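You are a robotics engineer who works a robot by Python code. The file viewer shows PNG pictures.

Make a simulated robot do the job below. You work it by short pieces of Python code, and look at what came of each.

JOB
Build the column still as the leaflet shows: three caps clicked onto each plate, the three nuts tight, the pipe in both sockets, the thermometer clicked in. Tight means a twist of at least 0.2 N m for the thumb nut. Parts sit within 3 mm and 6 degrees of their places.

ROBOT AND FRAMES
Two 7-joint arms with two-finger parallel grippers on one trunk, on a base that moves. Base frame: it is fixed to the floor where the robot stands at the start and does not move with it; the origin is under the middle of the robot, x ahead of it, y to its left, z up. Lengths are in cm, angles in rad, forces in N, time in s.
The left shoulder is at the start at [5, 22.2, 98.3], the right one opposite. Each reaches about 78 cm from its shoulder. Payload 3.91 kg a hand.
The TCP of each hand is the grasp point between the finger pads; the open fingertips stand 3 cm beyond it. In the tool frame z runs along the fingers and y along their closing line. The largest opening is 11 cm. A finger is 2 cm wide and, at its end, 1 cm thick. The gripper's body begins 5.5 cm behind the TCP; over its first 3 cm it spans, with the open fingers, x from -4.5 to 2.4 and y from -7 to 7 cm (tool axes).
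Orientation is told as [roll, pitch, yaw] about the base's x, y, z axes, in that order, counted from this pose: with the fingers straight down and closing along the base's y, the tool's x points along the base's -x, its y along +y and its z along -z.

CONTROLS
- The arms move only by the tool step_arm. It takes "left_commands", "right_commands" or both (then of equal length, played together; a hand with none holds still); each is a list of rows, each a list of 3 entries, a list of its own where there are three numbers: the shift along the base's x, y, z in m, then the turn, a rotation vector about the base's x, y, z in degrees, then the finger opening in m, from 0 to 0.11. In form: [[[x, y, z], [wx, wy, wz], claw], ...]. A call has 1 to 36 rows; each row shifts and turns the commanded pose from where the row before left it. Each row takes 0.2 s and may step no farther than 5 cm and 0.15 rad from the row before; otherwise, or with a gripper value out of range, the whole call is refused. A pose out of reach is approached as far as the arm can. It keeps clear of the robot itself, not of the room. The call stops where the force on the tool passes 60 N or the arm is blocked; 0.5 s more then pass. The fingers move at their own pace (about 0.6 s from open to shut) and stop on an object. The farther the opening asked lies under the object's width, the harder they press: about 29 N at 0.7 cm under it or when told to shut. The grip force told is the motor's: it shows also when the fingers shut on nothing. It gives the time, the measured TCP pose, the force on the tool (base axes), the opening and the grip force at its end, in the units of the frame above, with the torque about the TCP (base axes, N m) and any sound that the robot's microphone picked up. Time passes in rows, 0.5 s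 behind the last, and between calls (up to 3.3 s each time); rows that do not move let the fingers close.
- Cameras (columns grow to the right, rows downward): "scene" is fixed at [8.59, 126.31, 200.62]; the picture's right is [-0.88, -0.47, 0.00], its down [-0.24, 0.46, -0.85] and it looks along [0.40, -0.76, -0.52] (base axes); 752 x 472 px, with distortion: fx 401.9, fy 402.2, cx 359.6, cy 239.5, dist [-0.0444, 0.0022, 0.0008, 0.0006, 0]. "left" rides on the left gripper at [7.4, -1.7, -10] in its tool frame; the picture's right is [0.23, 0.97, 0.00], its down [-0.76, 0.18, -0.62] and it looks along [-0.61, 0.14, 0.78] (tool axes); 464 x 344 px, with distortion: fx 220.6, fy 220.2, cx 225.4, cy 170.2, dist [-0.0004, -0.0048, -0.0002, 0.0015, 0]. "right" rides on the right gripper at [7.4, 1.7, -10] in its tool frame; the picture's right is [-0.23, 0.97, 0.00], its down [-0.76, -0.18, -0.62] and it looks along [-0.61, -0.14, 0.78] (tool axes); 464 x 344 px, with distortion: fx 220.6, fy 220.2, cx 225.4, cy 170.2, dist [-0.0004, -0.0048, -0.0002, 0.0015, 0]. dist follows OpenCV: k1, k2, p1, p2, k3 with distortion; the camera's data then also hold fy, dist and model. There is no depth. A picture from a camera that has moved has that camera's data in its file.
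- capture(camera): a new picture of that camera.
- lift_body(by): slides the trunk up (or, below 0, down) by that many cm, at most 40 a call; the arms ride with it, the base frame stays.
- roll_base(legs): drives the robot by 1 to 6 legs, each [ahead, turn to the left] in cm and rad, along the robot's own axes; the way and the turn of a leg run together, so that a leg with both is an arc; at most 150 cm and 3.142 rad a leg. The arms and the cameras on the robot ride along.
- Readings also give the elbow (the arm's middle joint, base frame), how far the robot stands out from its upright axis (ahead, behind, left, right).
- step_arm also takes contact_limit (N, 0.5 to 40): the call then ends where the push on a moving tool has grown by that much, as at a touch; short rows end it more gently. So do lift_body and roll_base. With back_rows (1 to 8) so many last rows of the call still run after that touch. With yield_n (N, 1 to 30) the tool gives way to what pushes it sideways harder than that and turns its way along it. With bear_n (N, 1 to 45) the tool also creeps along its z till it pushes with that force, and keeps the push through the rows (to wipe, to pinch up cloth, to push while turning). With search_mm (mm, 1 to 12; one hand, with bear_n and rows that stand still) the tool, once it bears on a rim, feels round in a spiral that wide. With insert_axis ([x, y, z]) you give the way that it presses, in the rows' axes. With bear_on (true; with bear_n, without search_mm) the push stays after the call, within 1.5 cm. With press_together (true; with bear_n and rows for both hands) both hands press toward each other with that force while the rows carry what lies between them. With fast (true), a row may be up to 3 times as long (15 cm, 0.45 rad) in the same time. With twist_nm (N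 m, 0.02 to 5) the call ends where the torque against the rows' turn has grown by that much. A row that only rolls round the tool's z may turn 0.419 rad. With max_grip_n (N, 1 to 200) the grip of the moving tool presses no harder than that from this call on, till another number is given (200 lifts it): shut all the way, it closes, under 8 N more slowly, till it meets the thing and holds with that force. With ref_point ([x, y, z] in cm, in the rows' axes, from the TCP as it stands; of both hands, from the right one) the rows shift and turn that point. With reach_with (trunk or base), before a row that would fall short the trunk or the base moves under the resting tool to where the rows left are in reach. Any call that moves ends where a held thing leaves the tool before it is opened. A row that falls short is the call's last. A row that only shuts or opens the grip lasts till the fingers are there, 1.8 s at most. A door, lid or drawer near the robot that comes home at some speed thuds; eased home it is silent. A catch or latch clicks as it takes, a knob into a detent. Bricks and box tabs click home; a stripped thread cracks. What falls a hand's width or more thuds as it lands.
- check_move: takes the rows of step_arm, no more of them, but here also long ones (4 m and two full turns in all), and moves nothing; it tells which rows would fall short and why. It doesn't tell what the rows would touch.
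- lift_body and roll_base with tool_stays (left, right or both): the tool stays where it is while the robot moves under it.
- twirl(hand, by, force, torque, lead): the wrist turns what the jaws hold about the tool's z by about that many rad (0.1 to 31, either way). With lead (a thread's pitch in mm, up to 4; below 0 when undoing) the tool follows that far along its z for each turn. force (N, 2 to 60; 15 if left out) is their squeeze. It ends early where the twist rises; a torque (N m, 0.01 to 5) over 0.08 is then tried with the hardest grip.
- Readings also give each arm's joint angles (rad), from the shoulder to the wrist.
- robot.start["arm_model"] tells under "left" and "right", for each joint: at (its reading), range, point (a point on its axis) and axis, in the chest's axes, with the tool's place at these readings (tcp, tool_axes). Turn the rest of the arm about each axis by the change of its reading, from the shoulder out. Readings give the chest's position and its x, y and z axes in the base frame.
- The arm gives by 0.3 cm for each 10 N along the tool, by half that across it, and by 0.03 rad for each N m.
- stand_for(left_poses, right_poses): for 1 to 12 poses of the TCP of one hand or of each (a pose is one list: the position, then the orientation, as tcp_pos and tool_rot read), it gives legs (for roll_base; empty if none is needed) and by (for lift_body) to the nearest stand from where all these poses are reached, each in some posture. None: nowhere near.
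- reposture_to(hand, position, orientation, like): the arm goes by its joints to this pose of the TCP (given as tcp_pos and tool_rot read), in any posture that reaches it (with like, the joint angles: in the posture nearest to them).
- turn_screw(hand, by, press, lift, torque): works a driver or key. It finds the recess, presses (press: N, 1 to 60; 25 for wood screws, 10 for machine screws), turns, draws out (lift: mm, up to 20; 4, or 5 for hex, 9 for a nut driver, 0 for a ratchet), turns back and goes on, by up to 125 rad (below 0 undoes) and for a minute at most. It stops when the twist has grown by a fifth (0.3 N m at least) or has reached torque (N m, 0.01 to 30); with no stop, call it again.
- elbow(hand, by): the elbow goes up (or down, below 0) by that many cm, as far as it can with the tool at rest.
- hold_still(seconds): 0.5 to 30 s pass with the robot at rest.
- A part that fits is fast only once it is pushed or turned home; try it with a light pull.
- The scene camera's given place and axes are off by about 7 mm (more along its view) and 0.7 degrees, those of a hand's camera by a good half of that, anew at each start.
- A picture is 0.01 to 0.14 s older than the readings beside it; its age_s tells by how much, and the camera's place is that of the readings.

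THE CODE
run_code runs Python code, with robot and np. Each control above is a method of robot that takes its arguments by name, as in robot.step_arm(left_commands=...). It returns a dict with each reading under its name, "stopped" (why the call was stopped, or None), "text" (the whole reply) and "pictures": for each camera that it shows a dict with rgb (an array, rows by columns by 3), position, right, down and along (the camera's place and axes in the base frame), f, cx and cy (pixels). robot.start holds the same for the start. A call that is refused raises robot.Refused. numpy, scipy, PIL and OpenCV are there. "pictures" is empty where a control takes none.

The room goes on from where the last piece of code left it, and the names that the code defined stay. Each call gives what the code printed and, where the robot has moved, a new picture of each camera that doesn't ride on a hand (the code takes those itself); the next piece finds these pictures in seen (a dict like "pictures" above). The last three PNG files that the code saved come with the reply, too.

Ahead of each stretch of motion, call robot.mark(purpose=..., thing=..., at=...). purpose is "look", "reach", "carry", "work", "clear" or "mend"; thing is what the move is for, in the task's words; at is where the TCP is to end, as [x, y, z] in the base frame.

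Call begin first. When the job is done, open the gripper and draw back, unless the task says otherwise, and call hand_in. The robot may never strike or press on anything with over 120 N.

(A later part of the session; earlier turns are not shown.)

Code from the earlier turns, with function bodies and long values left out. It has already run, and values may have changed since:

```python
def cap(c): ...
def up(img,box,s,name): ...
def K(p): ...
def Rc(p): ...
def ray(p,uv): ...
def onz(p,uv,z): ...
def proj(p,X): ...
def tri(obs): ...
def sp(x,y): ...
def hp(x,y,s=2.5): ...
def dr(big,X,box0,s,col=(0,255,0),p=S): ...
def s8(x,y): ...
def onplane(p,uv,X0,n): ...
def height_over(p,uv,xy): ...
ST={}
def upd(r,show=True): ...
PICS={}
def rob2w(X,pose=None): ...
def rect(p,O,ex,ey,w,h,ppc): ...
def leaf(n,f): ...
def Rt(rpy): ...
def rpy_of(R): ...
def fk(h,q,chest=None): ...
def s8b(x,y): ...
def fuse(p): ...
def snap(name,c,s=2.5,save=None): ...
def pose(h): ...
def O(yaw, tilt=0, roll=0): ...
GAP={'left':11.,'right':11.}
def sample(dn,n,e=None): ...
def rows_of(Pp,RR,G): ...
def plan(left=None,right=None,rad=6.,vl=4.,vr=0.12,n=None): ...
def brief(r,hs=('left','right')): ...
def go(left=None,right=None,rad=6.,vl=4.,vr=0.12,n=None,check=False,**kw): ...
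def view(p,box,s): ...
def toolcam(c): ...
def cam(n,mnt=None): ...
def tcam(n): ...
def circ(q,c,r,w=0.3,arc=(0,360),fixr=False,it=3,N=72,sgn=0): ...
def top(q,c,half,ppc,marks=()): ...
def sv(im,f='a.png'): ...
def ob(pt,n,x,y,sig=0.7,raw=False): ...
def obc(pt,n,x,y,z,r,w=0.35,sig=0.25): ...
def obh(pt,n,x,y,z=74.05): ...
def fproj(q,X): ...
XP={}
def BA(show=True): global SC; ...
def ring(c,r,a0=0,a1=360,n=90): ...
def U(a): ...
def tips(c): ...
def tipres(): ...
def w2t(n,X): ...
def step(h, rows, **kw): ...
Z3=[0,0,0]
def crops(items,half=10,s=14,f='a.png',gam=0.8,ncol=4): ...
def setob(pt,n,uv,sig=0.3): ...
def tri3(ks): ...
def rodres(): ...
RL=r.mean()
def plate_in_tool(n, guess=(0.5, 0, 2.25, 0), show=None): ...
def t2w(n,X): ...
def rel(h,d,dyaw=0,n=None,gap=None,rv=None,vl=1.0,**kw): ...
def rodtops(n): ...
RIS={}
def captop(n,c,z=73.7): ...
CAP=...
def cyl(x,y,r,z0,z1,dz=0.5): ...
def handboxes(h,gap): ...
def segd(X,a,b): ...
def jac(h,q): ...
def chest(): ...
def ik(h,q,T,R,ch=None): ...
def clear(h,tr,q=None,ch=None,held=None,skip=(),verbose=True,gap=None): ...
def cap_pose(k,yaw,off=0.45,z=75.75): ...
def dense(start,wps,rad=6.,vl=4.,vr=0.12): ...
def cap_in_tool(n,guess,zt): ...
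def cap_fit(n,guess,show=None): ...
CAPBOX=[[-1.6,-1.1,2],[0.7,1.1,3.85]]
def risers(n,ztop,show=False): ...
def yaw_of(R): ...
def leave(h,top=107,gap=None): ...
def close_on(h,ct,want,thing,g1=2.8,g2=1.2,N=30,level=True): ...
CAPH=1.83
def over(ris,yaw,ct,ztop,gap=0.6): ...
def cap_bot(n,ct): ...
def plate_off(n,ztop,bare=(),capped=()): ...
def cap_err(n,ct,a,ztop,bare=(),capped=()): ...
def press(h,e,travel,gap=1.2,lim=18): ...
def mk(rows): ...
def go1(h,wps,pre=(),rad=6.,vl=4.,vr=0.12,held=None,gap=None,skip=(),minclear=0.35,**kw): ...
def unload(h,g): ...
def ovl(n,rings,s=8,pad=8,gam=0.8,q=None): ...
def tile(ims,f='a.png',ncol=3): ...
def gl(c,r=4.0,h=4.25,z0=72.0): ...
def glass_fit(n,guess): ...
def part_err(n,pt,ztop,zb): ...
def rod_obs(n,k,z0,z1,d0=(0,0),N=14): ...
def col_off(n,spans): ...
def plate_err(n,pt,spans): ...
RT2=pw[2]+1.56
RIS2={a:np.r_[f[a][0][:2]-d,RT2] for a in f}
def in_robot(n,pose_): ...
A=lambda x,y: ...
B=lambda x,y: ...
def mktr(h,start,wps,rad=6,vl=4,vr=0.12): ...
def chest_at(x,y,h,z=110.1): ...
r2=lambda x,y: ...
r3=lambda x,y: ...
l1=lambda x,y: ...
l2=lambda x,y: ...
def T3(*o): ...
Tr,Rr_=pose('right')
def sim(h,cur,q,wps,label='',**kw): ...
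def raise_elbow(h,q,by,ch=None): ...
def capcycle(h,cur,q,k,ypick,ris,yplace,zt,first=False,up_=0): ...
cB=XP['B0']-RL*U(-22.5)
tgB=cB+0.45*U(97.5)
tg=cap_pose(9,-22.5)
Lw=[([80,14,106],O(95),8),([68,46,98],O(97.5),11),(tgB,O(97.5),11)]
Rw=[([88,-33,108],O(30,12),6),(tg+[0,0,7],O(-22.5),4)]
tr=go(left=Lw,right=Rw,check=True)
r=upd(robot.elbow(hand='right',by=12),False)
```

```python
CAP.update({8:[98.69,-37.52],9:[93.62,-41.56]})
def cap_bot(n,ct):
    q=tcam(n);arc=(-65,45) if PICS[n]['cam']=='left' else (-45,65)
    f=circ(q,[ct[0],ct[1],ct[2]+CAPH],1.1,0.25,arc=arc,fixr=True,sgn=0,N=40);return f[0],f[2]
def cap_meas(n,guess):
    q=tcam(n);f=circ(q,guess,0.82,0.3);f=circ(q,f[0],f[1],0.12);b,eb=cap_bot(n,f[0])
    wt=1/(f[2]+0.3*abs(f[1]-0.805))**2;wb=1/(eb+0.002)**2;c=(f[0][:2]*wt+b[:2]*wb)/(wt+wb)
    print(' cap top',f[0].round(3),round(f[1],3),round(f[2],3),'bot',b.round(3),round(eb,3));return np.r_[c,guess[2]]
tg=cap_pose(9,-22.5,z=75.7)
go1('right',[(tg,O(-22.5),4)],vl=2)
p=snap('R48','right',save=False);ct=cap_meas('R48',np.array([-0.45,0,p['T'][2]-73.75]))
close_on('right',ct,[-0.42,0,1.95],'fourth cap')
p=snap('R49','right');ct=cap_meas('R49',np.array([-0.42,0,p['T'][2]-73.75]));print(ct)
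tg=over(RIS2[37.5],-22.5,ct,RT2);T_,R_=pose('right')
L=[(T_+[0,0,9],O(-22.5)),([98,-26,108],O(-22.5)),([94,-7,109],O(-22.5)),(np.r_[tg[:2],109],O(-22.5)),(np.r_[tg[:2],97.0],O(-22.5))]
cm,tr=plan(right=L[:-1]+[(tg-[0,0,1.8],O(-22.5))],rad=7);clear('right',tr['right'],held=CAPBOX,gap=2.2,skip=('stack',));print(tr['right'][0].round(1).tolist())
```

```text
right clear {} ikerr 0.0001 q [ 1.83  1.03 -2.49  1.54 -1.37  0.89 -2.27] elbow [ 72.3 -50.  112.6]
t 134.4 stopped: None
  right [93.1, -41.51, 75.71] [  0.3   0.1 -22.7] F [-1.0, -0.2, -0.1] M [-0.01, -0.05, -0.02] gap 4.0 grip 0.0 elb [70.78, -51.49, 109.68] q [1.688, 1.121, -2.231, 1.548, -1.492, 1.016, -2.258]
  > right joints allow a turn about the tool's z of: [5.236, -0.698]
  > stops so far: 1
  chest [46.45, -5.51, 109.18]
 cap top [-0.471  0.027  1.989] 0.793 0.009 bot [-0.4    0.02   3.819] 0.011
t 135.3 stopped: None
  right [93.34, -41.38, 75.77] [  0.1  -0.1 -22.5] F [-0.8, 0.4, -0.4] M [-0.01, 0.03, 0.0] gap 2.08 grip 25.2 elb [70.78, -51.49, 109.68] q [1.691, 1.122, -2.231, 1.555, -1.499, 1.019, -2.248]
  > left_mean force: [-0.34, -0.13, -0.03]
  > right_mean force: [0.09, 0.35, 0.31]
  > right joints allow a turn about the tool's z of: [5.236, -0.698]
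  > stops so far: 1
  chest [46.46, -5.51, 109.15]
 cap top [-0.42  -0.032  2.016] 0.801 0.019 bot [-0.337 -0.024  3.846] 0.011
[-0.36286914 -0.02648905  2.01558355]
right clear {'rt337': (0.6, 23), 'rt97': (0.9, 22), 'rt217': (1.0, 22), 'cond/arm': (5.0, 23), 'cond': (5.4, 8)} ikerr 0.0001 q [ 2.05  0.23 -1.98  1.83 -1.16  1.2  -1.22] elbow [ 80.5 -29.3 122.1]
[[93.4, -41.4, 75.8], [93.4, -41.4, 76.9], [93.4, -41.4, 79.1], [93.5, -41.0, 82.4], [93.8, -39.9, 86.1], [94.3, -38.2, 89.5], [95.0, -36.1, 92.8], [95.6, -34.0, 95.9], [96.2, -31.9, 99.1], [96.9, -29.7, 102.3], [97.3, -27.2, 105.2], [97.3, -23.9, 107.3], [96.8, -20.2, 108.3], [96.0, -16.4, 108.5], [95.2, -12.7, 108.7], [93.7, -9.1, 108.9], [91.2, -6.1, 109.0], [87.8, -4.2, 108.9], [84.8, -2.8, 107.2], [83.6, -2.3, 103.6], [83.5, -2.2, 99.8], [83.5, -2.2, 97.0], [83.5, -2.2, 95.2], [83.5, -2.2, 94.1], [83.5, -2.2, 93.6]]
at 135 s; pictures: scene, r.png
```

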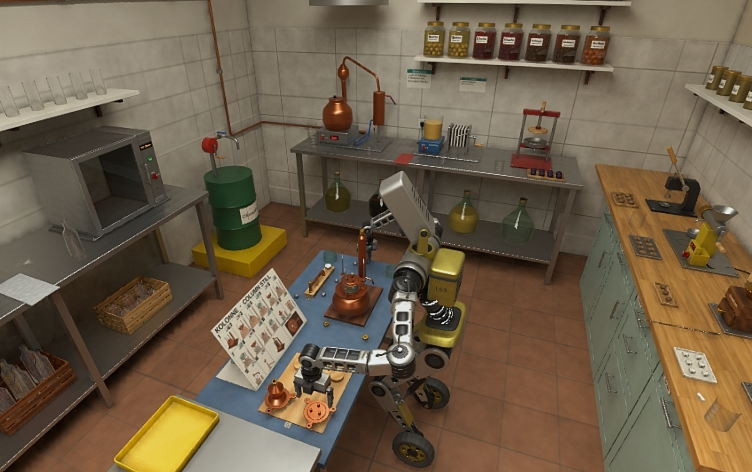

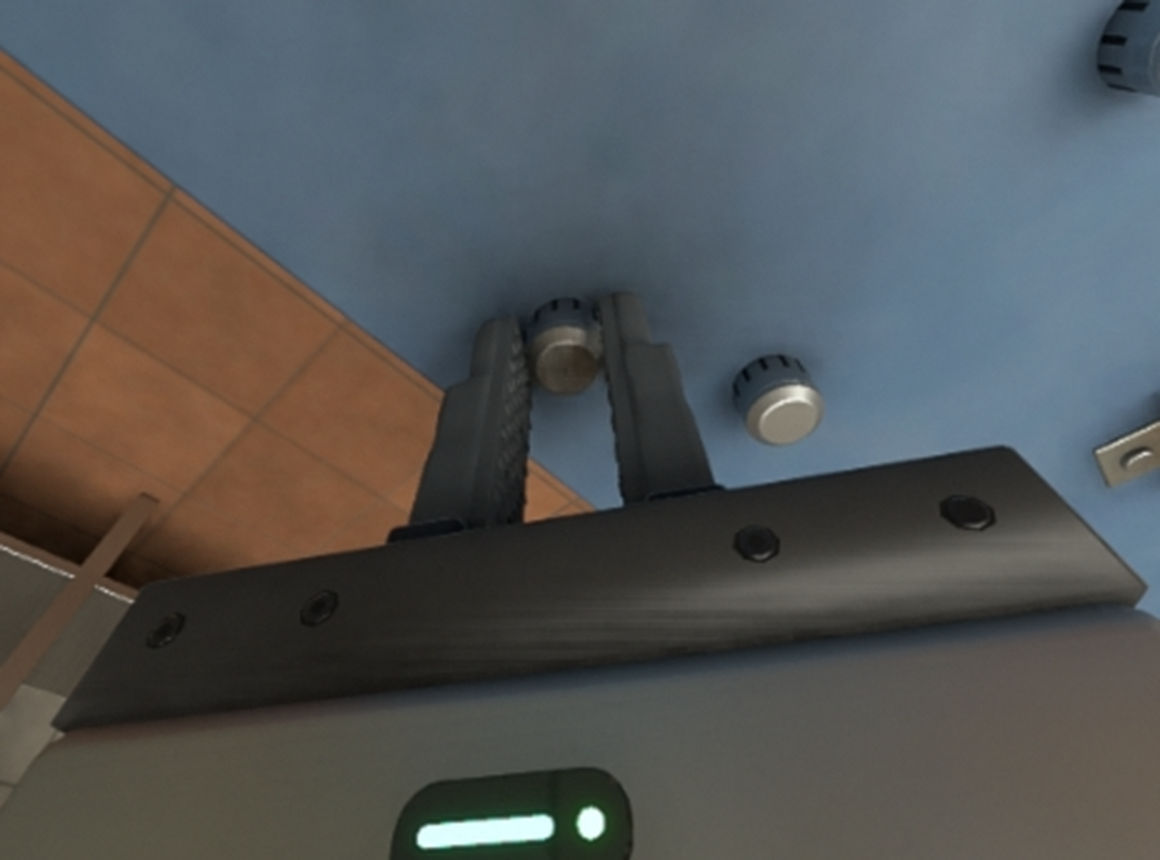

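```python
robot.mark(purpose='carry',thing='fourth cap',at=tg.tolist())
go(right=L,rad=7)
RIS1=RIS;RIS=RIS2
snap('R50','right',save=False);ct=cap_meas('R50',ct);e,hh=cap_err('R50',ct,37.5,RT2,[277.5,157.5]);col_off('R50',{'rt217':(91,97),'rt97':(91,96)})
sv(view(PICS['R50'],(130,30,320,200),5.5),'r.png')
cm,tr=plan(right=[(pose('right')[0]-[0,0,3.5],None)]);clear('right',tr['right'],gap=2.2,skip=('stack',))
```

```text
t 140.1 stopped: None
  right [83.39, -2.3, 96.86] [ -0.2  -0.1 -22.5] F [0.2, -0.4, -1.5] M [0.01, -0.03, 0.0] gap 2.08 grip 25.3 elb [80.64, -30.12, 122.45] q [2.035, 0.265, -1.876, 1.819, -1.164, 1.311, -1.213]
  > right joints allow a turn about the tool's z of: [4.887, -1.745]
  > stops so far: 1
  chest [46.54, -5.54, 110.01]
 cap top [-0.35  -0.024  2.016] 0.8 0.008 bot [-0.344 -0.012  3.846] 0.011
 riser 277.5 [ 0.043 -0.056] 0.35 0.008
 riser 157.5 [ 0.014 -0.055] 0.361 0.01
 err [0.081 0.045] height over riser 2.15
 rods [(np.float64(0.03), np.float64(0.01), 14), (np.float64(-0.03), np.float64(0.01), 14)] shift [ 0.03  -0.027]
right clear {'rt337': (0.6, 2), 'rt97': (0.9, 2), 'rt217': (1.0, 2), 'cond/arm': (4.4, 2)} ikerr 0.0002 q [ 1.98  0.25 -1.93  1.83 -1.23  1.25 -1.19] elbow [ 81.4 -29.7 121.1]
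at 140 s; pictures: scene, r.png
```

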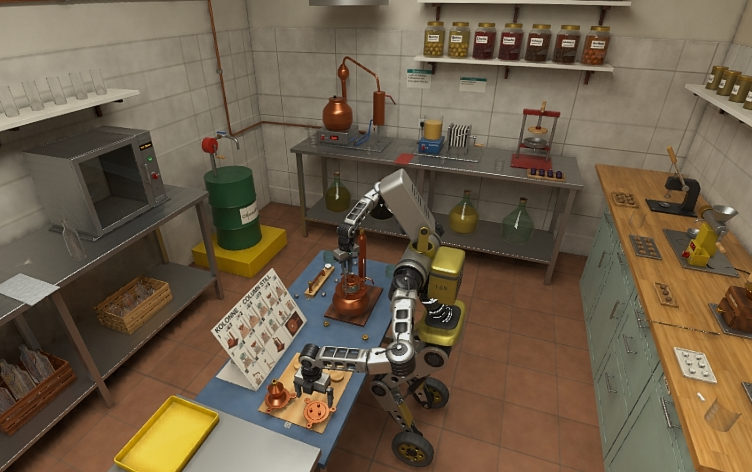

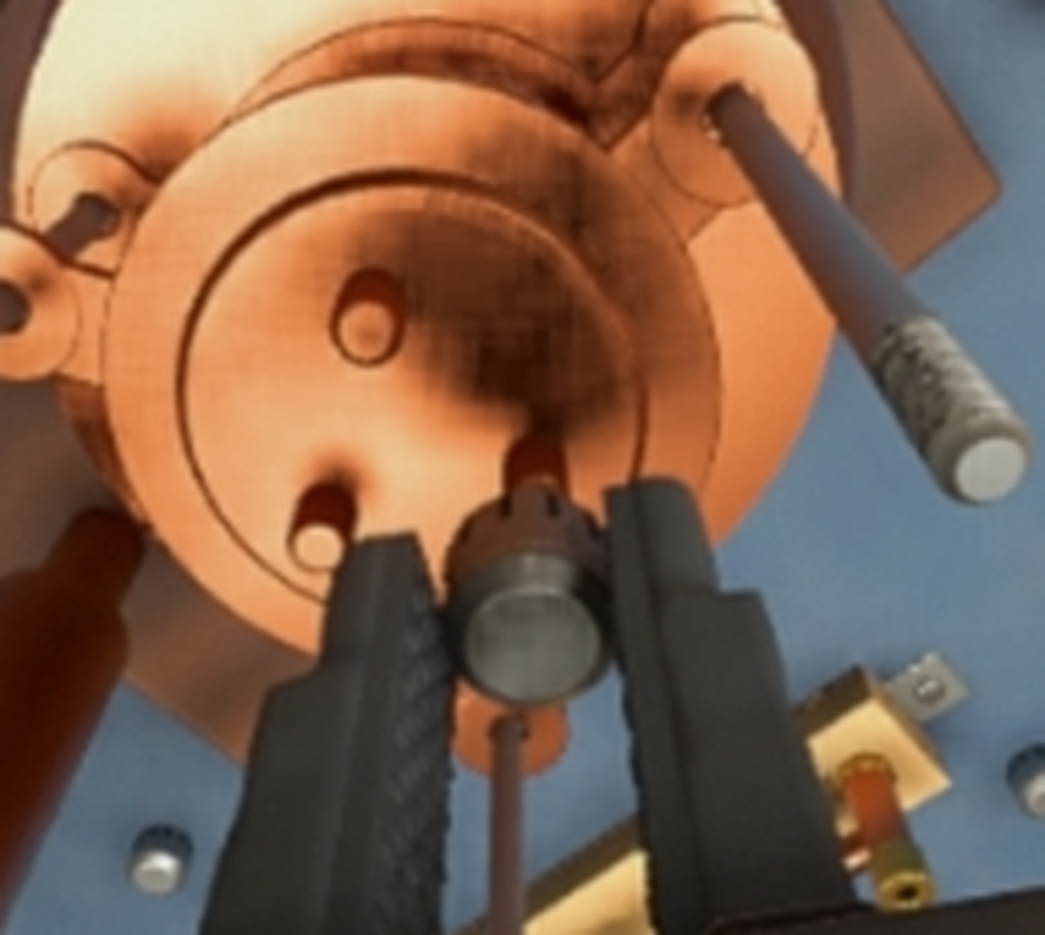

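```python
rel('right',[e[0],e[1],-(hh-0.45)],vl=0.6)
snap('R51','right',save=False);e,hh=cap_err('R51',ct,37.5,RT2,[157.5,277.5])
if np.linalg.norm(e)<0.15:
    robot.mark(purpose='work',thing='fourth cap',at=[83.5,-2.25,93.6])
    r=press('right',e*0.8,hh+1.15+0.45)
    snap('R52','right',save=False);plate_off('R52',RT2,[157.5],[37.5]);sv(view(PICS['R52'],(130,30,320,200),5.5),'r.png')
```

```text
t 141.2 stopped: None
  right [83.54, -2.22, 94.97] [ -0.2   0.  -22.5] F [0.2, 0.3, 0.4] M [0.0, -0.01, 0.0] gap 2.08 grip 25.2 elb [80.68, -29.99, 121.78] q [2.002, 0.257, -1.901, 1.822, -1.201, 1.281, -1.203]
  > right joints allow a turn about the tool's z of: [4.887, -1.745]
  > stops so far: 1
  chest [46.55, -5.54, 110.01]
 riser 157.5 [-0.041 -0.035] 0.352 0.014
 riser 277.5 [-0.023 -0.032] 0.348 0.006
 err [-0.058  0.005] height over riser 0.29
t 143.4 stopped: None
  right [83.46, -2.38, 93.46] [ -0.1  -0.2 -22.5] F [1.0, -1.4, 7.8] M [-0.06, -0.05, -0.03] gap 2.08 grip 25.2 elb [81.21, -29.84, 121.19] q [1.976, 0.25, -1.92, 1.829, -1.236, 1.255, -1.189]
  > right joints allow a turn about the tool's z of: [4.712, -1.745]
  > stops so far: 1
  chest [46.5, -5.55, 110.03]
 riser 157.5 [ 0.012 -0.08 ] 0.357 0.01
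 cap 37.5 [ 0.05  -0.082] 0.8 0.007
at 143 s; pictures: scene, r.png
```

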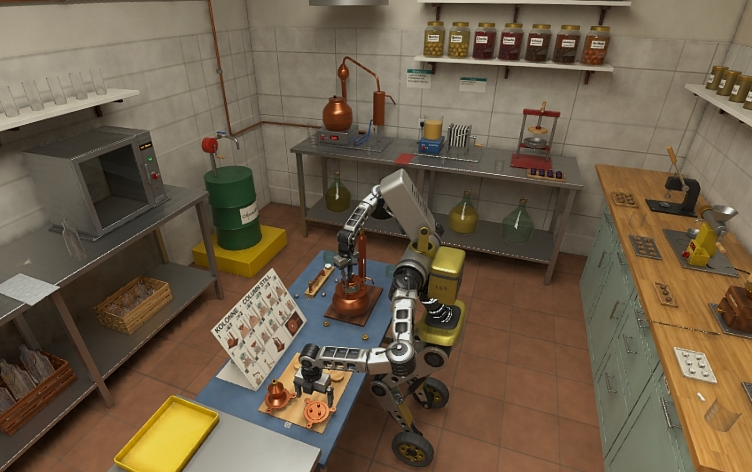

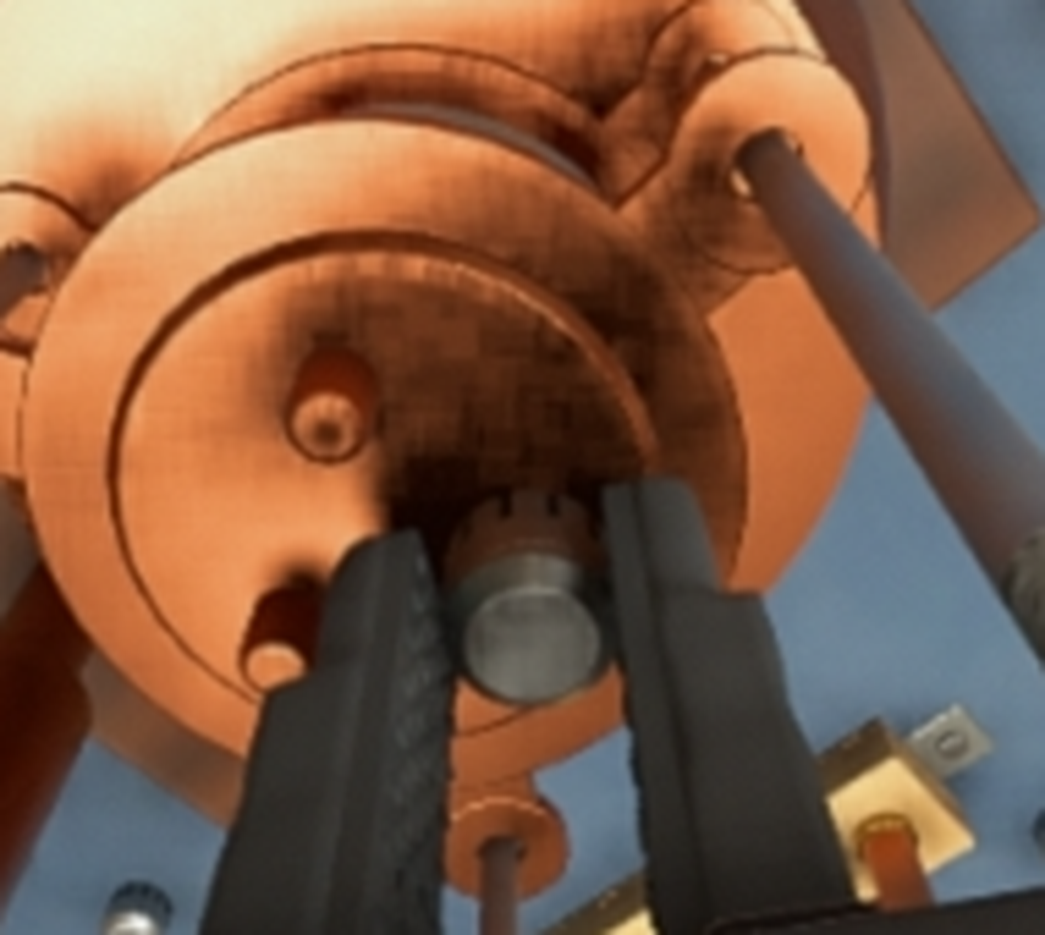

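```python
r=step('right',[([0,0,-0.11],Z3,1.2)]*2)
```

```text
t 144.0 stopped: None
  right [83.45, -2.38, 93.46] [ -0.1  -0.2 -22.5] F [-0.2, -1.6, 12.1] M [-0.07, -0.01, 0.03] gap 2.08 grip 24.8 elb [81.21, -29.84, 121.19] q [1.976, 0.25, -1.92, 1.829, -1.237, 1.255, -1.189]
  > right joints allow a turn about the tool's z of: [4.712, -1.745]
  > heard: snap
  > stops so far: 1
  chest [46.41, -5.45, 110.0]
at 144 s; pictures: scene
```

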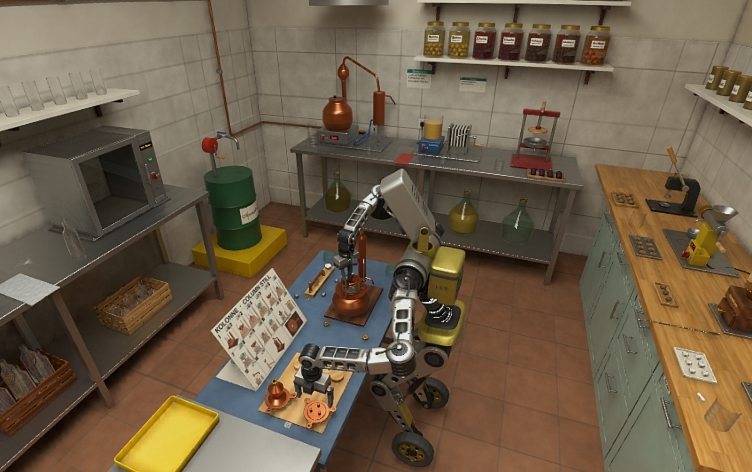

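```python
def fetch_cap(h,k,ypick,via,thing,depth=1.95,pre=None,gapout=2.8):
    pre=pre or unload(h,gapout);GAP[h]=pre[-1][2];tg=cap_pose(k,ypick,z=73.75+depth+0.1)
    L=leave(h,top=108,gap=3.5)+via+[(tg+[0,0,8],O(ypick),4),(tg,O(ypick),4)]
    robot.mark(purpose='reach',thing=thing,at=tg.tolist())
    r=go1(h,L,pre,skip=('stack',))
    if r['stopped']: return None
    n=f'{h[0].upper()}c{k}a';p=snap(n,h,save=False);ct=cap_meas(n,np.array([-0.45,0,p['T'][2]-73.75]))
    if np.linalg.norm(ct[:2]-[-0.45,0])>0.6: print('off');return None
    close_on(h,ct,[-0.42,0,depth],thing)
    n=f'{h[0].upper()}c{k}b';p=snap(n,h);return cap_meas(n,np.array([-0.42,0,p['T'][2]-73.75]))
ct=fetch_cap('right',8,-80,[([94,-7,108],O(-30),4),([98.5,-24,106],O(-55),4)],'fifth cap');print(ct)
tg=over(RIS2[277.5],-142.5,ct,RT2);T_,R_=pose('right')
L=[(T_+[0,0,9],O(-80)),([98,-24,108],O(-115)),([93,-7.5,109],O(-142.5)),(np.r_[tg[:2],109],O(-142.5)),(np.r_[tg[:2],96.6],O(-142.5))]
cm,tr=plan(right=L[:-1]+[(tg-[0,0,1.8],O(-142.5))],rad=7);clear('right',tr['right'],held=CAPBOX,gap=2.2,skip=('stack',))
```

```text
right clear {'rt337': (0.5, 1), 'rt97': (1.0, 0), 'rt217': (1.1, 1), 'cond/arm': (4.4, 0)} ikerr 0.0001 q [ 1.61  0.89 -2.19  1.33 -1.39  1.01 -1.26] elbow [ 75.9 -46.9 109.7]
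t 149.8 stopped: None
  right [98.54, -37.05, 75.6] [ -0.5   0.2 -79.9] F [0.6, -0.2, 0.5] M [-0.02, -0.01, -0.02] gap 3.97 grip 0.1 elb [75.8, -46.7, 109.18] q [1.583, 0.894, -2.147, 1.325, -1.403, 1.03, -1.262]
  > right joints allow a turn about the tool's z of: [4.363, -1.745]
  > stops so far: 1
  chest [46.4, -5.49, 110.06]
 cap top [-0.634  0.003  1.855] 0.779 0.008 bot [-0.587  0.023  3.685] 0.01
t 150.7 stopped: None
  right [98.6, -37.29, 75.78] [  0.3  -0.1 -79.9] F [0.2, -0.1, -0.5] M [0.0, -0.02, -0.03] gap 2.1 grip 25.7 elb [75.34, -47.15, 109.46] q [1.588, 0.901, -2.149, 1.337, -1.417, 1.021, -1.253]
  > left_mean force: [0.15, 0.62, 0.24]
  > right_mean force: [0.18, -0.28, -0.17]
  > right joints allow a turn about the tool's z of: [4.189, -1.745]
  > stops so far: 1
  chest [46.41, -5.49, 110.06]
 cap top [-0.629 -0.049  2.033] 0.788 0.009 bot [-0.576 -0.048  3.863] 0.01
[-0.59849904 -0.04828233  2.03331322]
right clear {'rt337': (0.6, 21), 'rt97': (0.8, 22), 'rt217': (0.9, 22), 'cond': (4.5, 19), 'cond/arm': (5.0, 22)} ikerr 0.0001 q [ 2.13  0.28 -2.08  1.92 -1.14  1.11  0.85] elbow [ 79.4 -31.1 124.6]
at 151 s; pictures: scene, r.png
```

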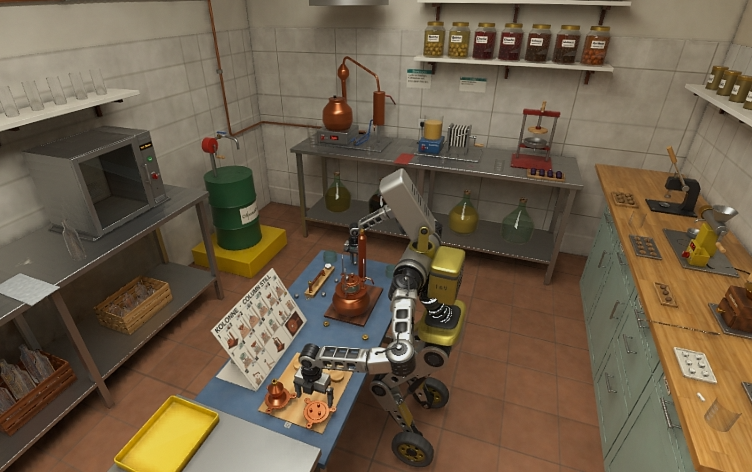

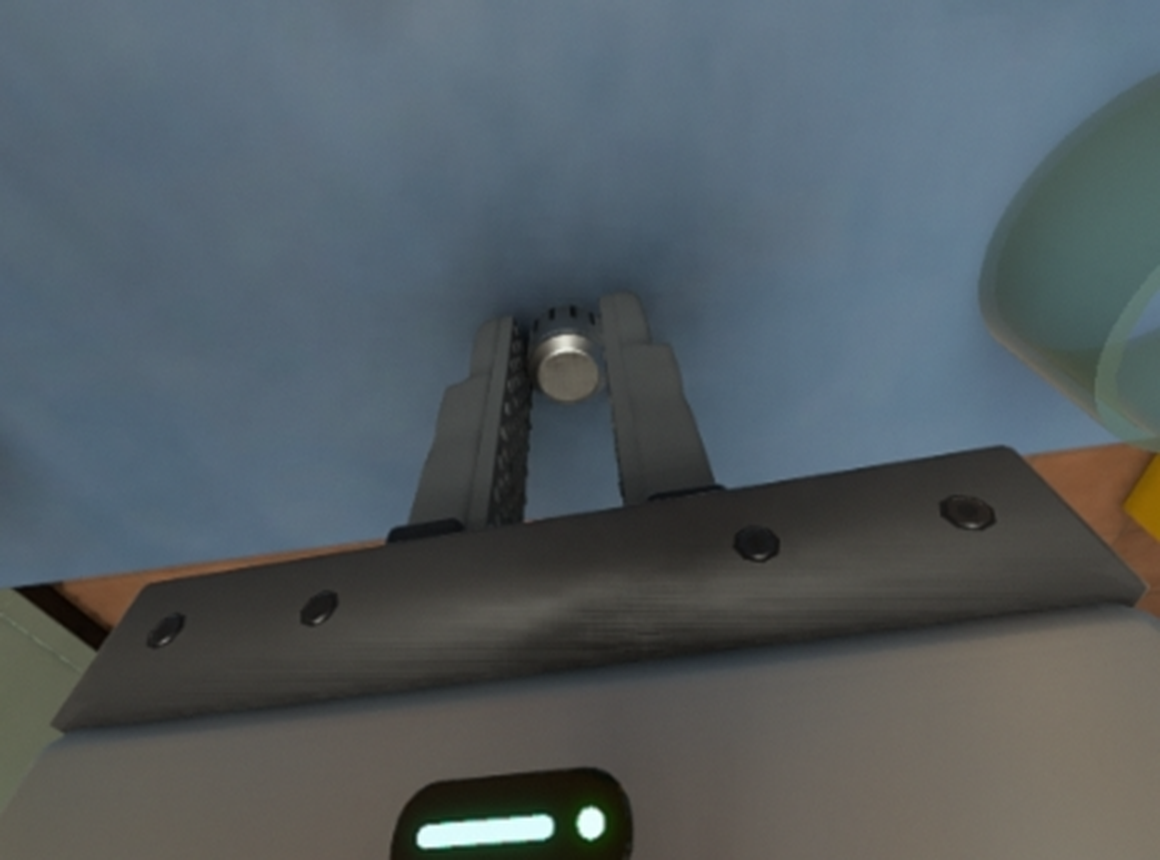

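```python
def seat_cap(h,ct,a,zt,bare,capped,thing,tag,full=True):
    snap(tag+'a',h,save=False);c2=cap_meas(tag+'a',ct)
    if np.linalg.norm(c2-ct)<0.15: ct=c2
    else: print('cap moved in the hand');return None
    e,hh=cap_err(tag+'a',ct,a,zt,bare,capped)
    if np.linalg.norm(e)>0.6: return None
    r=rel(h,[e[0],e[1],-(hh-0.55)],vl=0.6)
    for i in range(2):
        snap(tag+'b',h,save=False);e,hh=cap_err(tag+'b',ct,a,zt,bare,capped)
        if np.linalg.norm(e)<0.13: break
        if i==1 or np.linalg.norm(e)>0.4: return None
        step(h,[([e[0]*0.85,e[1]*0.85,-0.15],Z3,1.2)])
    if full:
        T_,_=pose(h);robot.mark(purpose='work',thing=thing,at=(T_-[0,0,hh+1.2]).tolist())
        r=press(h,e*0.8,hh+1.15+0.68)
        if 'snap' not in r['text'] and not r['stopped'] and r[h+'_wrist_force'][2]<13: r=step(h,[([0,0,-0.1],Z3,1.2)]*2)
    return ct,e,hh
robot.mark(purpose='carry',thing='fifth cap',at=tg.tolist())
r=go(right=L,rad=7)
res=seat_cap('right',ct,277.5,RT2,[157.5],[37.5],'fifth cap','R5')
snap('R53','right',save=False);sv(view(PICS['R53'],(130,30,320,200),5.5),'r.png')
```

```text
t 155.4 stopped: None
  right [83.12, -5.15, 96.6] [-1.000e-01  1.000e-01 -1.426e+02] F [-0.4, 0.3, -0.5] M [-0.02, 0.01, 0.0] gap 2.1 grip 26.6 elb [78.85, -31.77, 125.61] q [2.168, 0.312, -2.023, 1.913, -1.082, 1.189, 0.824]
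  > right joints allow a turn about the tool's z of: [2.793, -3.84]
  > stops so far: 1
  chest [46.45, -5.42, 109.99]
 cap top [-0.686 -0.017  2.033] 0.85 0.034 bot [-0.561 -0.031  3.863] 0.014
 riser 157.5 [-0.131 -0.073] 0.364 0.007
 cap 37.5 [-0.104 -0.071] 0.815 0.006
 err [-0.13   0.023] height over riser 1.87
t 156.5 stopped: None
  right [82.93, -4.94, 95.22] [-1.000e-01 -1.000e-01 -1.426e+02] F [1.1, 0.1, -1.3] M [-0.01, 0.03, -0.05] gap 2.1 grip 26.1 elb [79.05, -31.61, 124.82] q [2.145, 0.3, -2.04, 1.922, -1.112, 1.159, 0.845]
  > right joints allow a turn about the tool's z of: [2.618, -3.84]
  > stops so far: 1
  chest [46.46, -5.41, 109.98]
 riser 157.5 [-0.154 -0.019] 0.386 0.009
 cap 37.5 [-0.109 -0.025] 0.813 0.006
 err [ 0.013 -0.119] height over riser 0.43
t 159.1 stopped: None
  right [83.0, -5.26, 93.49] [ 1.000e-01  1.000e-01 -1.426e+02] F [0.3, -1.6, 11.8] M [-0.1, 0.09, -0.01] gap 2.1 grip 26.8 elb [79.14, -31.29, 124.15] q [2.117, 0.295, -2.066, 1.932, -1.154, 1.124, 0.862]
  > right joints allow a turn about the tool's z of: [2.618, -3.84]
  > heard: snap
  > stops so far: 1
  chest [46.3, -5.43, 109.93]
at 159 s; pictures: scene, r.png
```

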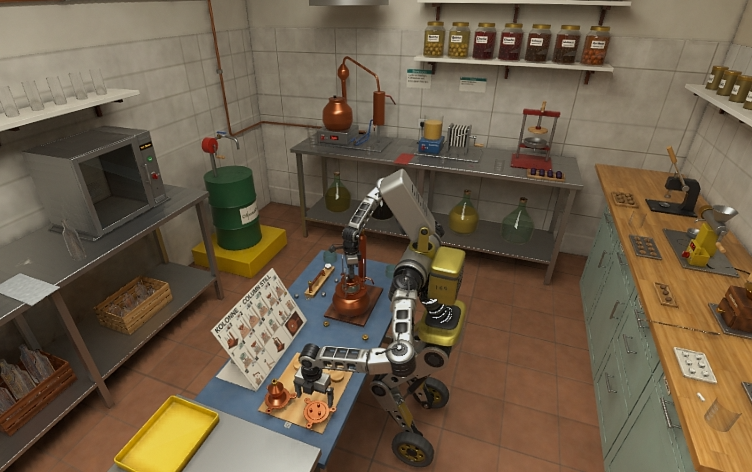

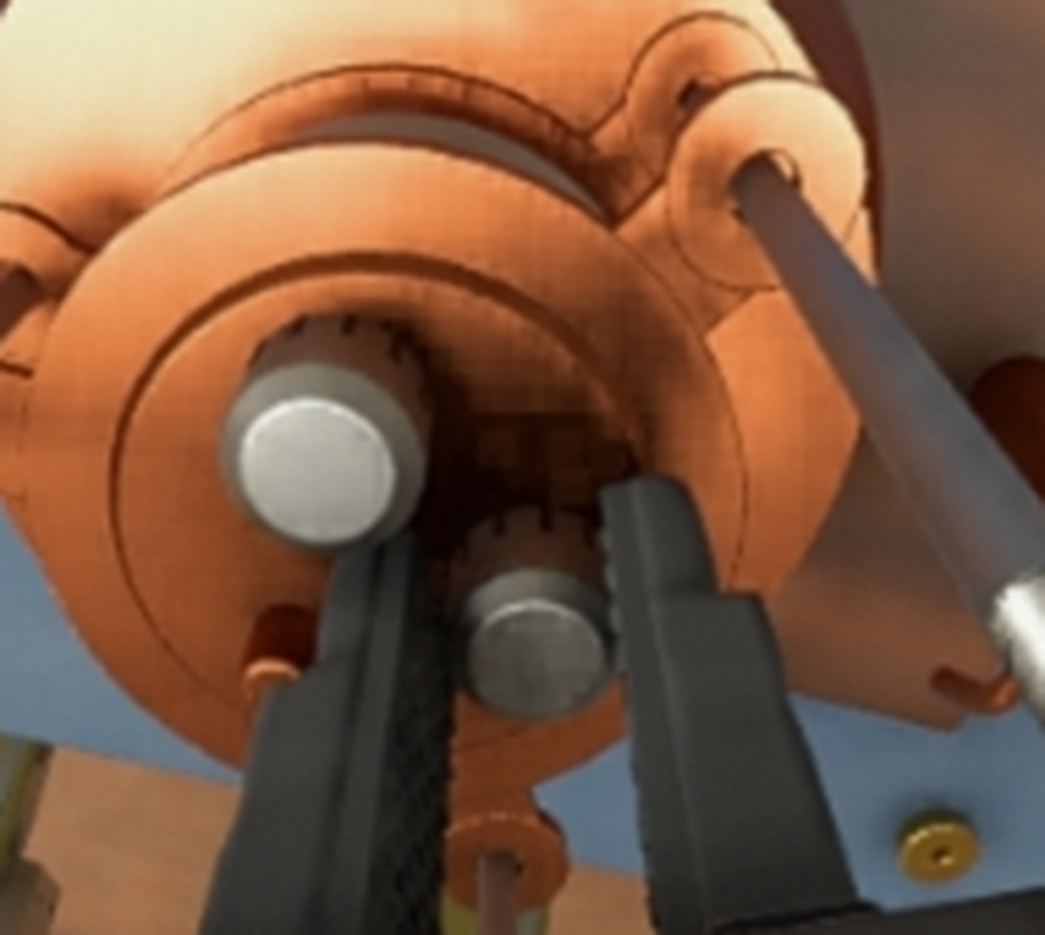

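```python
ct=fetch_cap('right',7,-142.5,[([93.5,-7.5,108],O(-142.5),4),([97.5,-21,106],O(-142.5),4)],'sixth cap',depth=2.27);print(ct)
tg=over(RIS2[157.5],-142.5,ct,RT2);T_,R_=pose('right')
L=[(T_+[0,0,9],O(-142.5)),([97.5,-21,108],O(-142.5)),([92,-7,109],O(-142.5)),(np.r_[tg[:2],109],O(-142.5)),(np.r_[tg[:2],96.9],O(-142.5))]
cm,tr=plan(right=L[:-1]+[(tg-[0,0,1.8],O(-142.5))],rad=7);clear('right',tr['right'],held=CAPBOX,gap=2.2,skip=('stack',))
```

```text
right clear {'rt217': (0.7, 1), 'rt337': (0.9, 1), 'rt97': (1.0, 1), 'cond': (4.4, 15), 'cond/arm': (4.8, 0)} ikerr 0.0001 q [ 1.69  0.75 -2.27  1.57 -1.46  0.96  0.2 ] elbow [ 78.2 -43.8 111.5]
t 164.5 stopped: None
  right [95.12, -27.13, 75.8] [  -0.2   -0.2 -142.3] F [-0.1, -0.5, 0.1] M [0.01, 0.03, -0.03] gap 3.99 grip 0.0 elb [77.88, -44.4, 109.88] q [1.618, 0.789, -2.155, 1.571, -1.527, 1.023, 0.202]
  > right joints allow a turn about the tool's z of: [2.793, -3.142]
  > stops so far: 1
  chest [46.49, -5.44, 109.7]
 cap top [-0.5    0.077  2.057] 0.773 0.012 bot [-0.441  0.1    3.887] 0.008
t 165.4 stopped: None
  right [95.22, -27.18, 76.13] [   0.3    0.3 -142.2] F [0.2, 0.2, -0.2] M [-0.02, -0.01, 0.0] gap 2.1 grip 26.1 elb [77.6, -44.55, 109.95] q [1.628, 0.796, -2.159, 1.588, -1.543, 1.021, 0.218]
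  > left_mean force: [0.09, 0.22, -0.32]
  > right_mean force: [-0.53, 0.26, 0.32]
  > right joints allow a turn about the tool's z of: [2.793, -3.142]
  > stops so far: 1
  chest [46.49, -5.44, 109.7]
 cap top [-0.685 -0.084  2.385] 0.833 0.014 bot [-0.535 -0.027  4.215] 0.018
[-0.60361418 -0.05319232  2.38489425]
right clear {'rt97': (0.6, 21), 'rt337': (0.7, 21), 'rt217': (0.9, 21), 'cond': (4.4, 6), 'cond/arm': (5.7, 21)} ikerr 0.0001 q [ 2.06  0.24 -1.95  1.92 -1.18  1.19  0.96] elbow [ 80.4 -29.6 122.8]
at 165 s; pictures: scene, r.png
```

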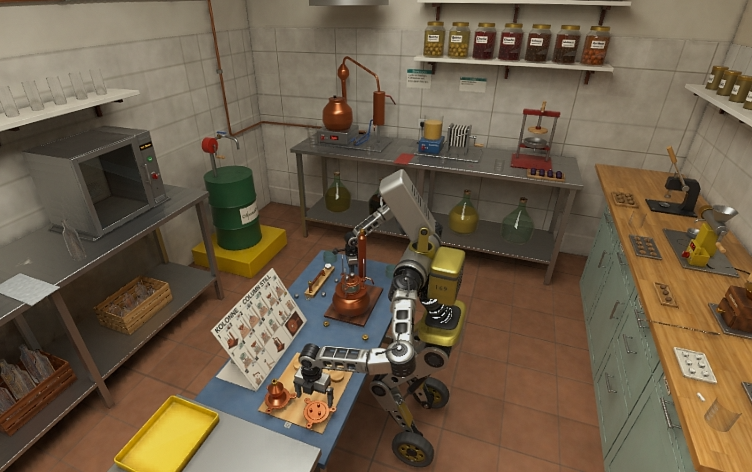

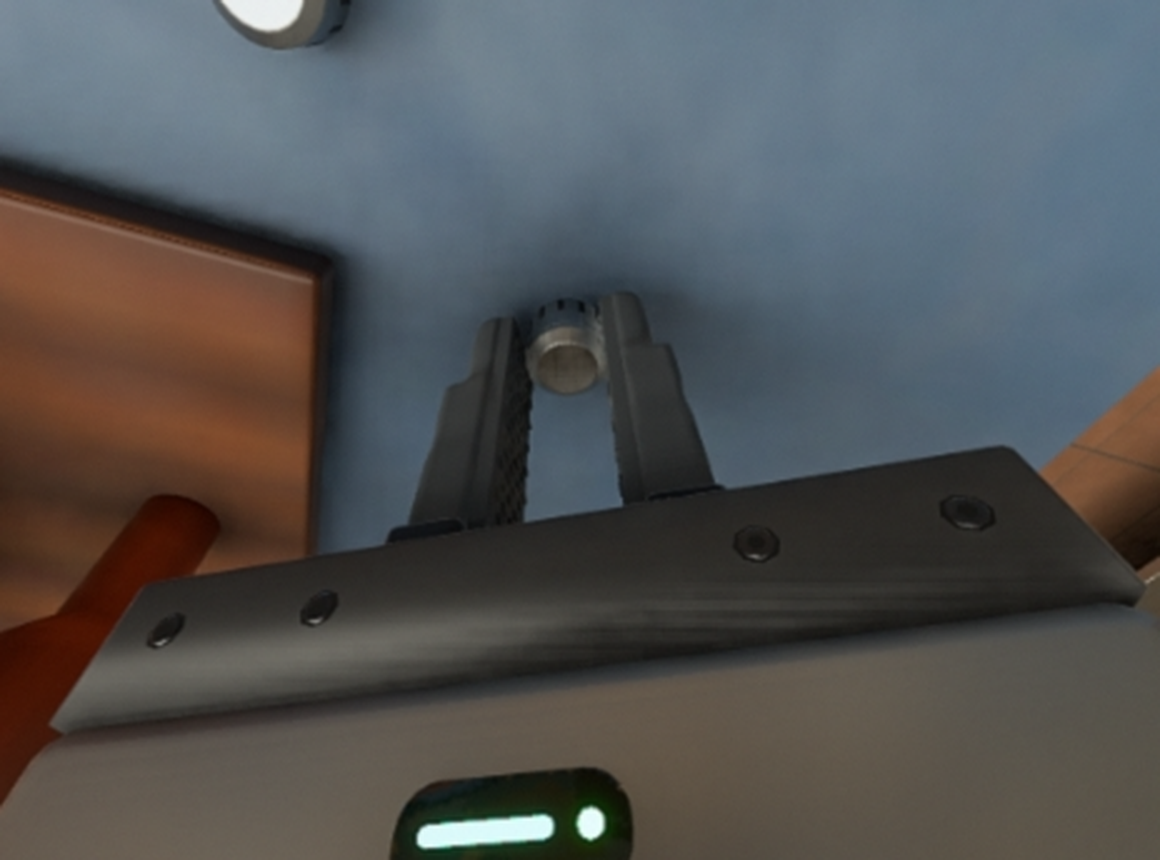

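```python
robot.mark(purpose='carry',thing='sixth cap',at=tg.tolist())
r=go(right=L,rad=7)
res=seat_cap('right',ct,157.5,RT2,[],[37.5,277.5],'sixth cap','R6',full=False)
if res:
    ct,e,hh=res;dz=PICS['R6b']['T'][2]-94.4;print(dz,hh-dz)
    r=step('right',[([e[0]*0.8,e[1]*0.8,-0.15],Z3,1.2)]+[([0,0,-(dz-0.15)/5],Z3,1.2)]*5,contact_limit=5)
snap('R54','right',save=False);sv(view(PICS['R54'],(130,30,320,200),5.5),'r.png');print(cap_meas('R54',ct))
```

```text
t 169.8 stopped: None
  right [81.27, -2.36, 96.8] [-3.000e-01 -1.000e-01 -1.427e+02] F [0.0, 0.4, -0.1] M [-0.03, -0.01, 0.03] gap 2.1 grip 25.9 elb [80.06, -30.27, 123.54] q [2.082, 0.26, -1.895, 1.894, -1.138, 1.264, 0.935]
  > right joints allow a turn about the tool's z of: [2.793, -4.014]
  > stops so far: 1
  chest [46.41, -5.44, 109.9]
 cap top [-0.682 -0.044  2.385] 0.848 0.031 bot [-0.523 -0.033  4.215] 0.015
 cap 37.5 [-0.036  0.031] 0.805 0.007
 cap 277.5 [-0.025  0.047] 0.804 0.006
 err [-0.321 -0.088] height over riser 1.66
t 170.7 stopped: None
  right [80.87, -2.48, 95.67] [-2.000e-01 -1.000e-01 -1.427e+02] F [-0.2, -0.1, -0.2] M [-0.02, -0.03, -0.01] gap 2.1 grip 26.0 elb [80.04, -29.77, 123.19] q [2.068, 0.258, -1.911, 1.918, -1.162, 1.239, 0.958]
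  > right joints allow a turn about the tool's z of: [2.793, -4.014]
  > stops so far: 1
  chest [46.4, -5.44, 109.9]
 cap 37.5 [-0.034  0.038] 0.8 0.007
 cap 277.5 [-0.023  0.047] 0.799 0.007
 err [0.09  0.025] height over riser 0.55
1.2770683209150633 -0.7318640308947977
t 172.2 stopped: None
  right [80.89, -2.51, 94.4] [-2.000e-01 -1.000e-01 -1.427e+02] F [-0.5, -0.9, -1.0] M [0.01, 0.01, -0.04] gap 2.1 grip 26.3 elb [80.27, -30.17, 122.95] q [2.047, 0.253, -1.932, 1.925, -1.19, 1.215, 0.969]
  > right joints allow a turn about the tool's z of: [2.793, -4.014]
  > stops so far: 1
  chest [46.4, -5.45, 109.9]
 cap top [-0.564 -0.045  2.385] 0.817 0.014 bot [-0.518 -0.026  4.215] 0.008
[-0.53033691 -0.03063574  2.38489425]
at 172 s; pictures: scene, r.png
```

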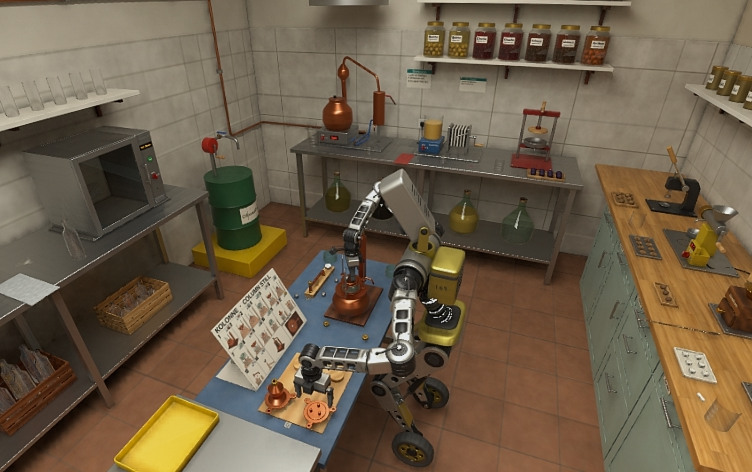

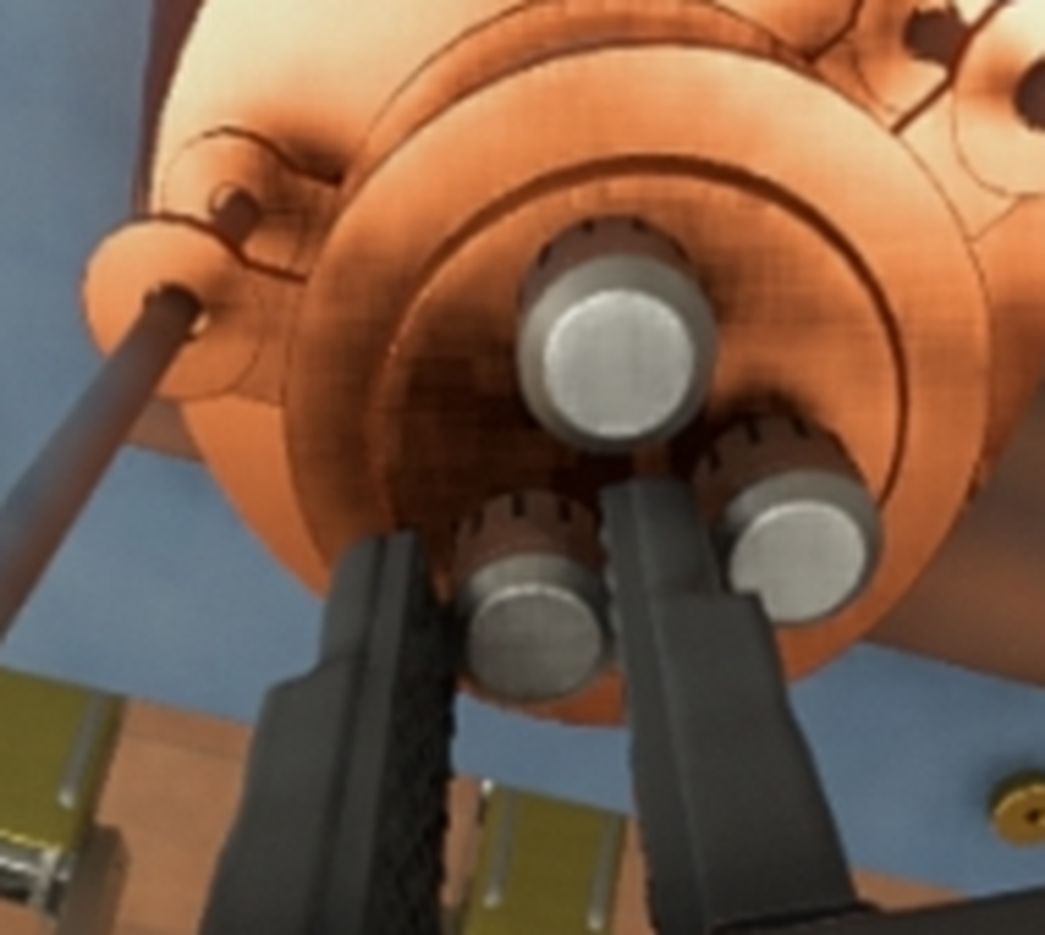

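```python
T_,R_=pose('right');robot.mark(purpose='work',thing='sixth cap',at=(T_+[0,0,0.15]).tolist())
step('right',[(Z3,Z3,2.55),(Z3,Z3,2.55),([0,0,0.4],Z3,2.55),([0,0,0.5],Z3,2.55)])
snap('R55','right',save=False);ds=plate_off('R55',RT2,[],[37.5,277.5,157.5])
if np.linalg.norm(ds[2]-ds[:2].mean(0))<0.35:
    d=R_@np.array([-0.1,0,0]);z=PICS['R55']['T'][2];tot=z-94.58+0.42
    r=step('right',[(d,Z3,0.2),([0,0,-(tot-0.6)/2],Z3,0.2),([0,0,-(tot-0.6)/2],Z3,0.2)]+[([0,0,-0.15],Z3,0.2)]*4,contact_limit=18)
snap('R56','right',save=False);sv(np.hstack([view(PICS[n],(130,30,320,200),4) for n in('R55','R56')]),'r.png')
```

```text
t 173.6 stopped: None
  right [80.94, -2.52, 95.44] [-2.000e-01 -1.000e-01 -1.427e+02] F [-0.5, 0.0, 0.0] M [0.02, -0.03, -0.01] gap 2.57 grip 0.0 elb [80.17, -29.98, 123.04] q [2.061, 0.257, -1.915, 1.916, -1.171, 1.236, 0.96]
  > right joints allow a turn about the tool's z of: [2.793, -4.014]
  > stops so far: 1
  chest [46.4, -5.45, 109.9]
 cap 37.5 [-0.03  -0.121] 0.805 0.007
 cap 277.5 [-0.045 -0.141] 0.803 0.008
 cap 157.5 [-0.036 -0.072] 0.807 0.008
t 175.3 stopped: None
  right [80.78, -2.55, 94.72] [ 1.000e-01  1.000e-01 -1.428e+02] F [-0.7, -2.8, 16.6] M [-0.19, 0.08, 0.04] gap 0.0 grip 22.7 elb [80.37, -29.93, 122.86] q [2.049, 0.253, -1.927, 1.923, -1.19, 1.22, 0.972]
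  > right joints allow a turn about the tool's z of: [2.793, -4.014]
  > heard: snap
  > stops so far: 1
  chest [46.39, -5.44, 109.93]
at 175 s; pictures: scene, r.png
```

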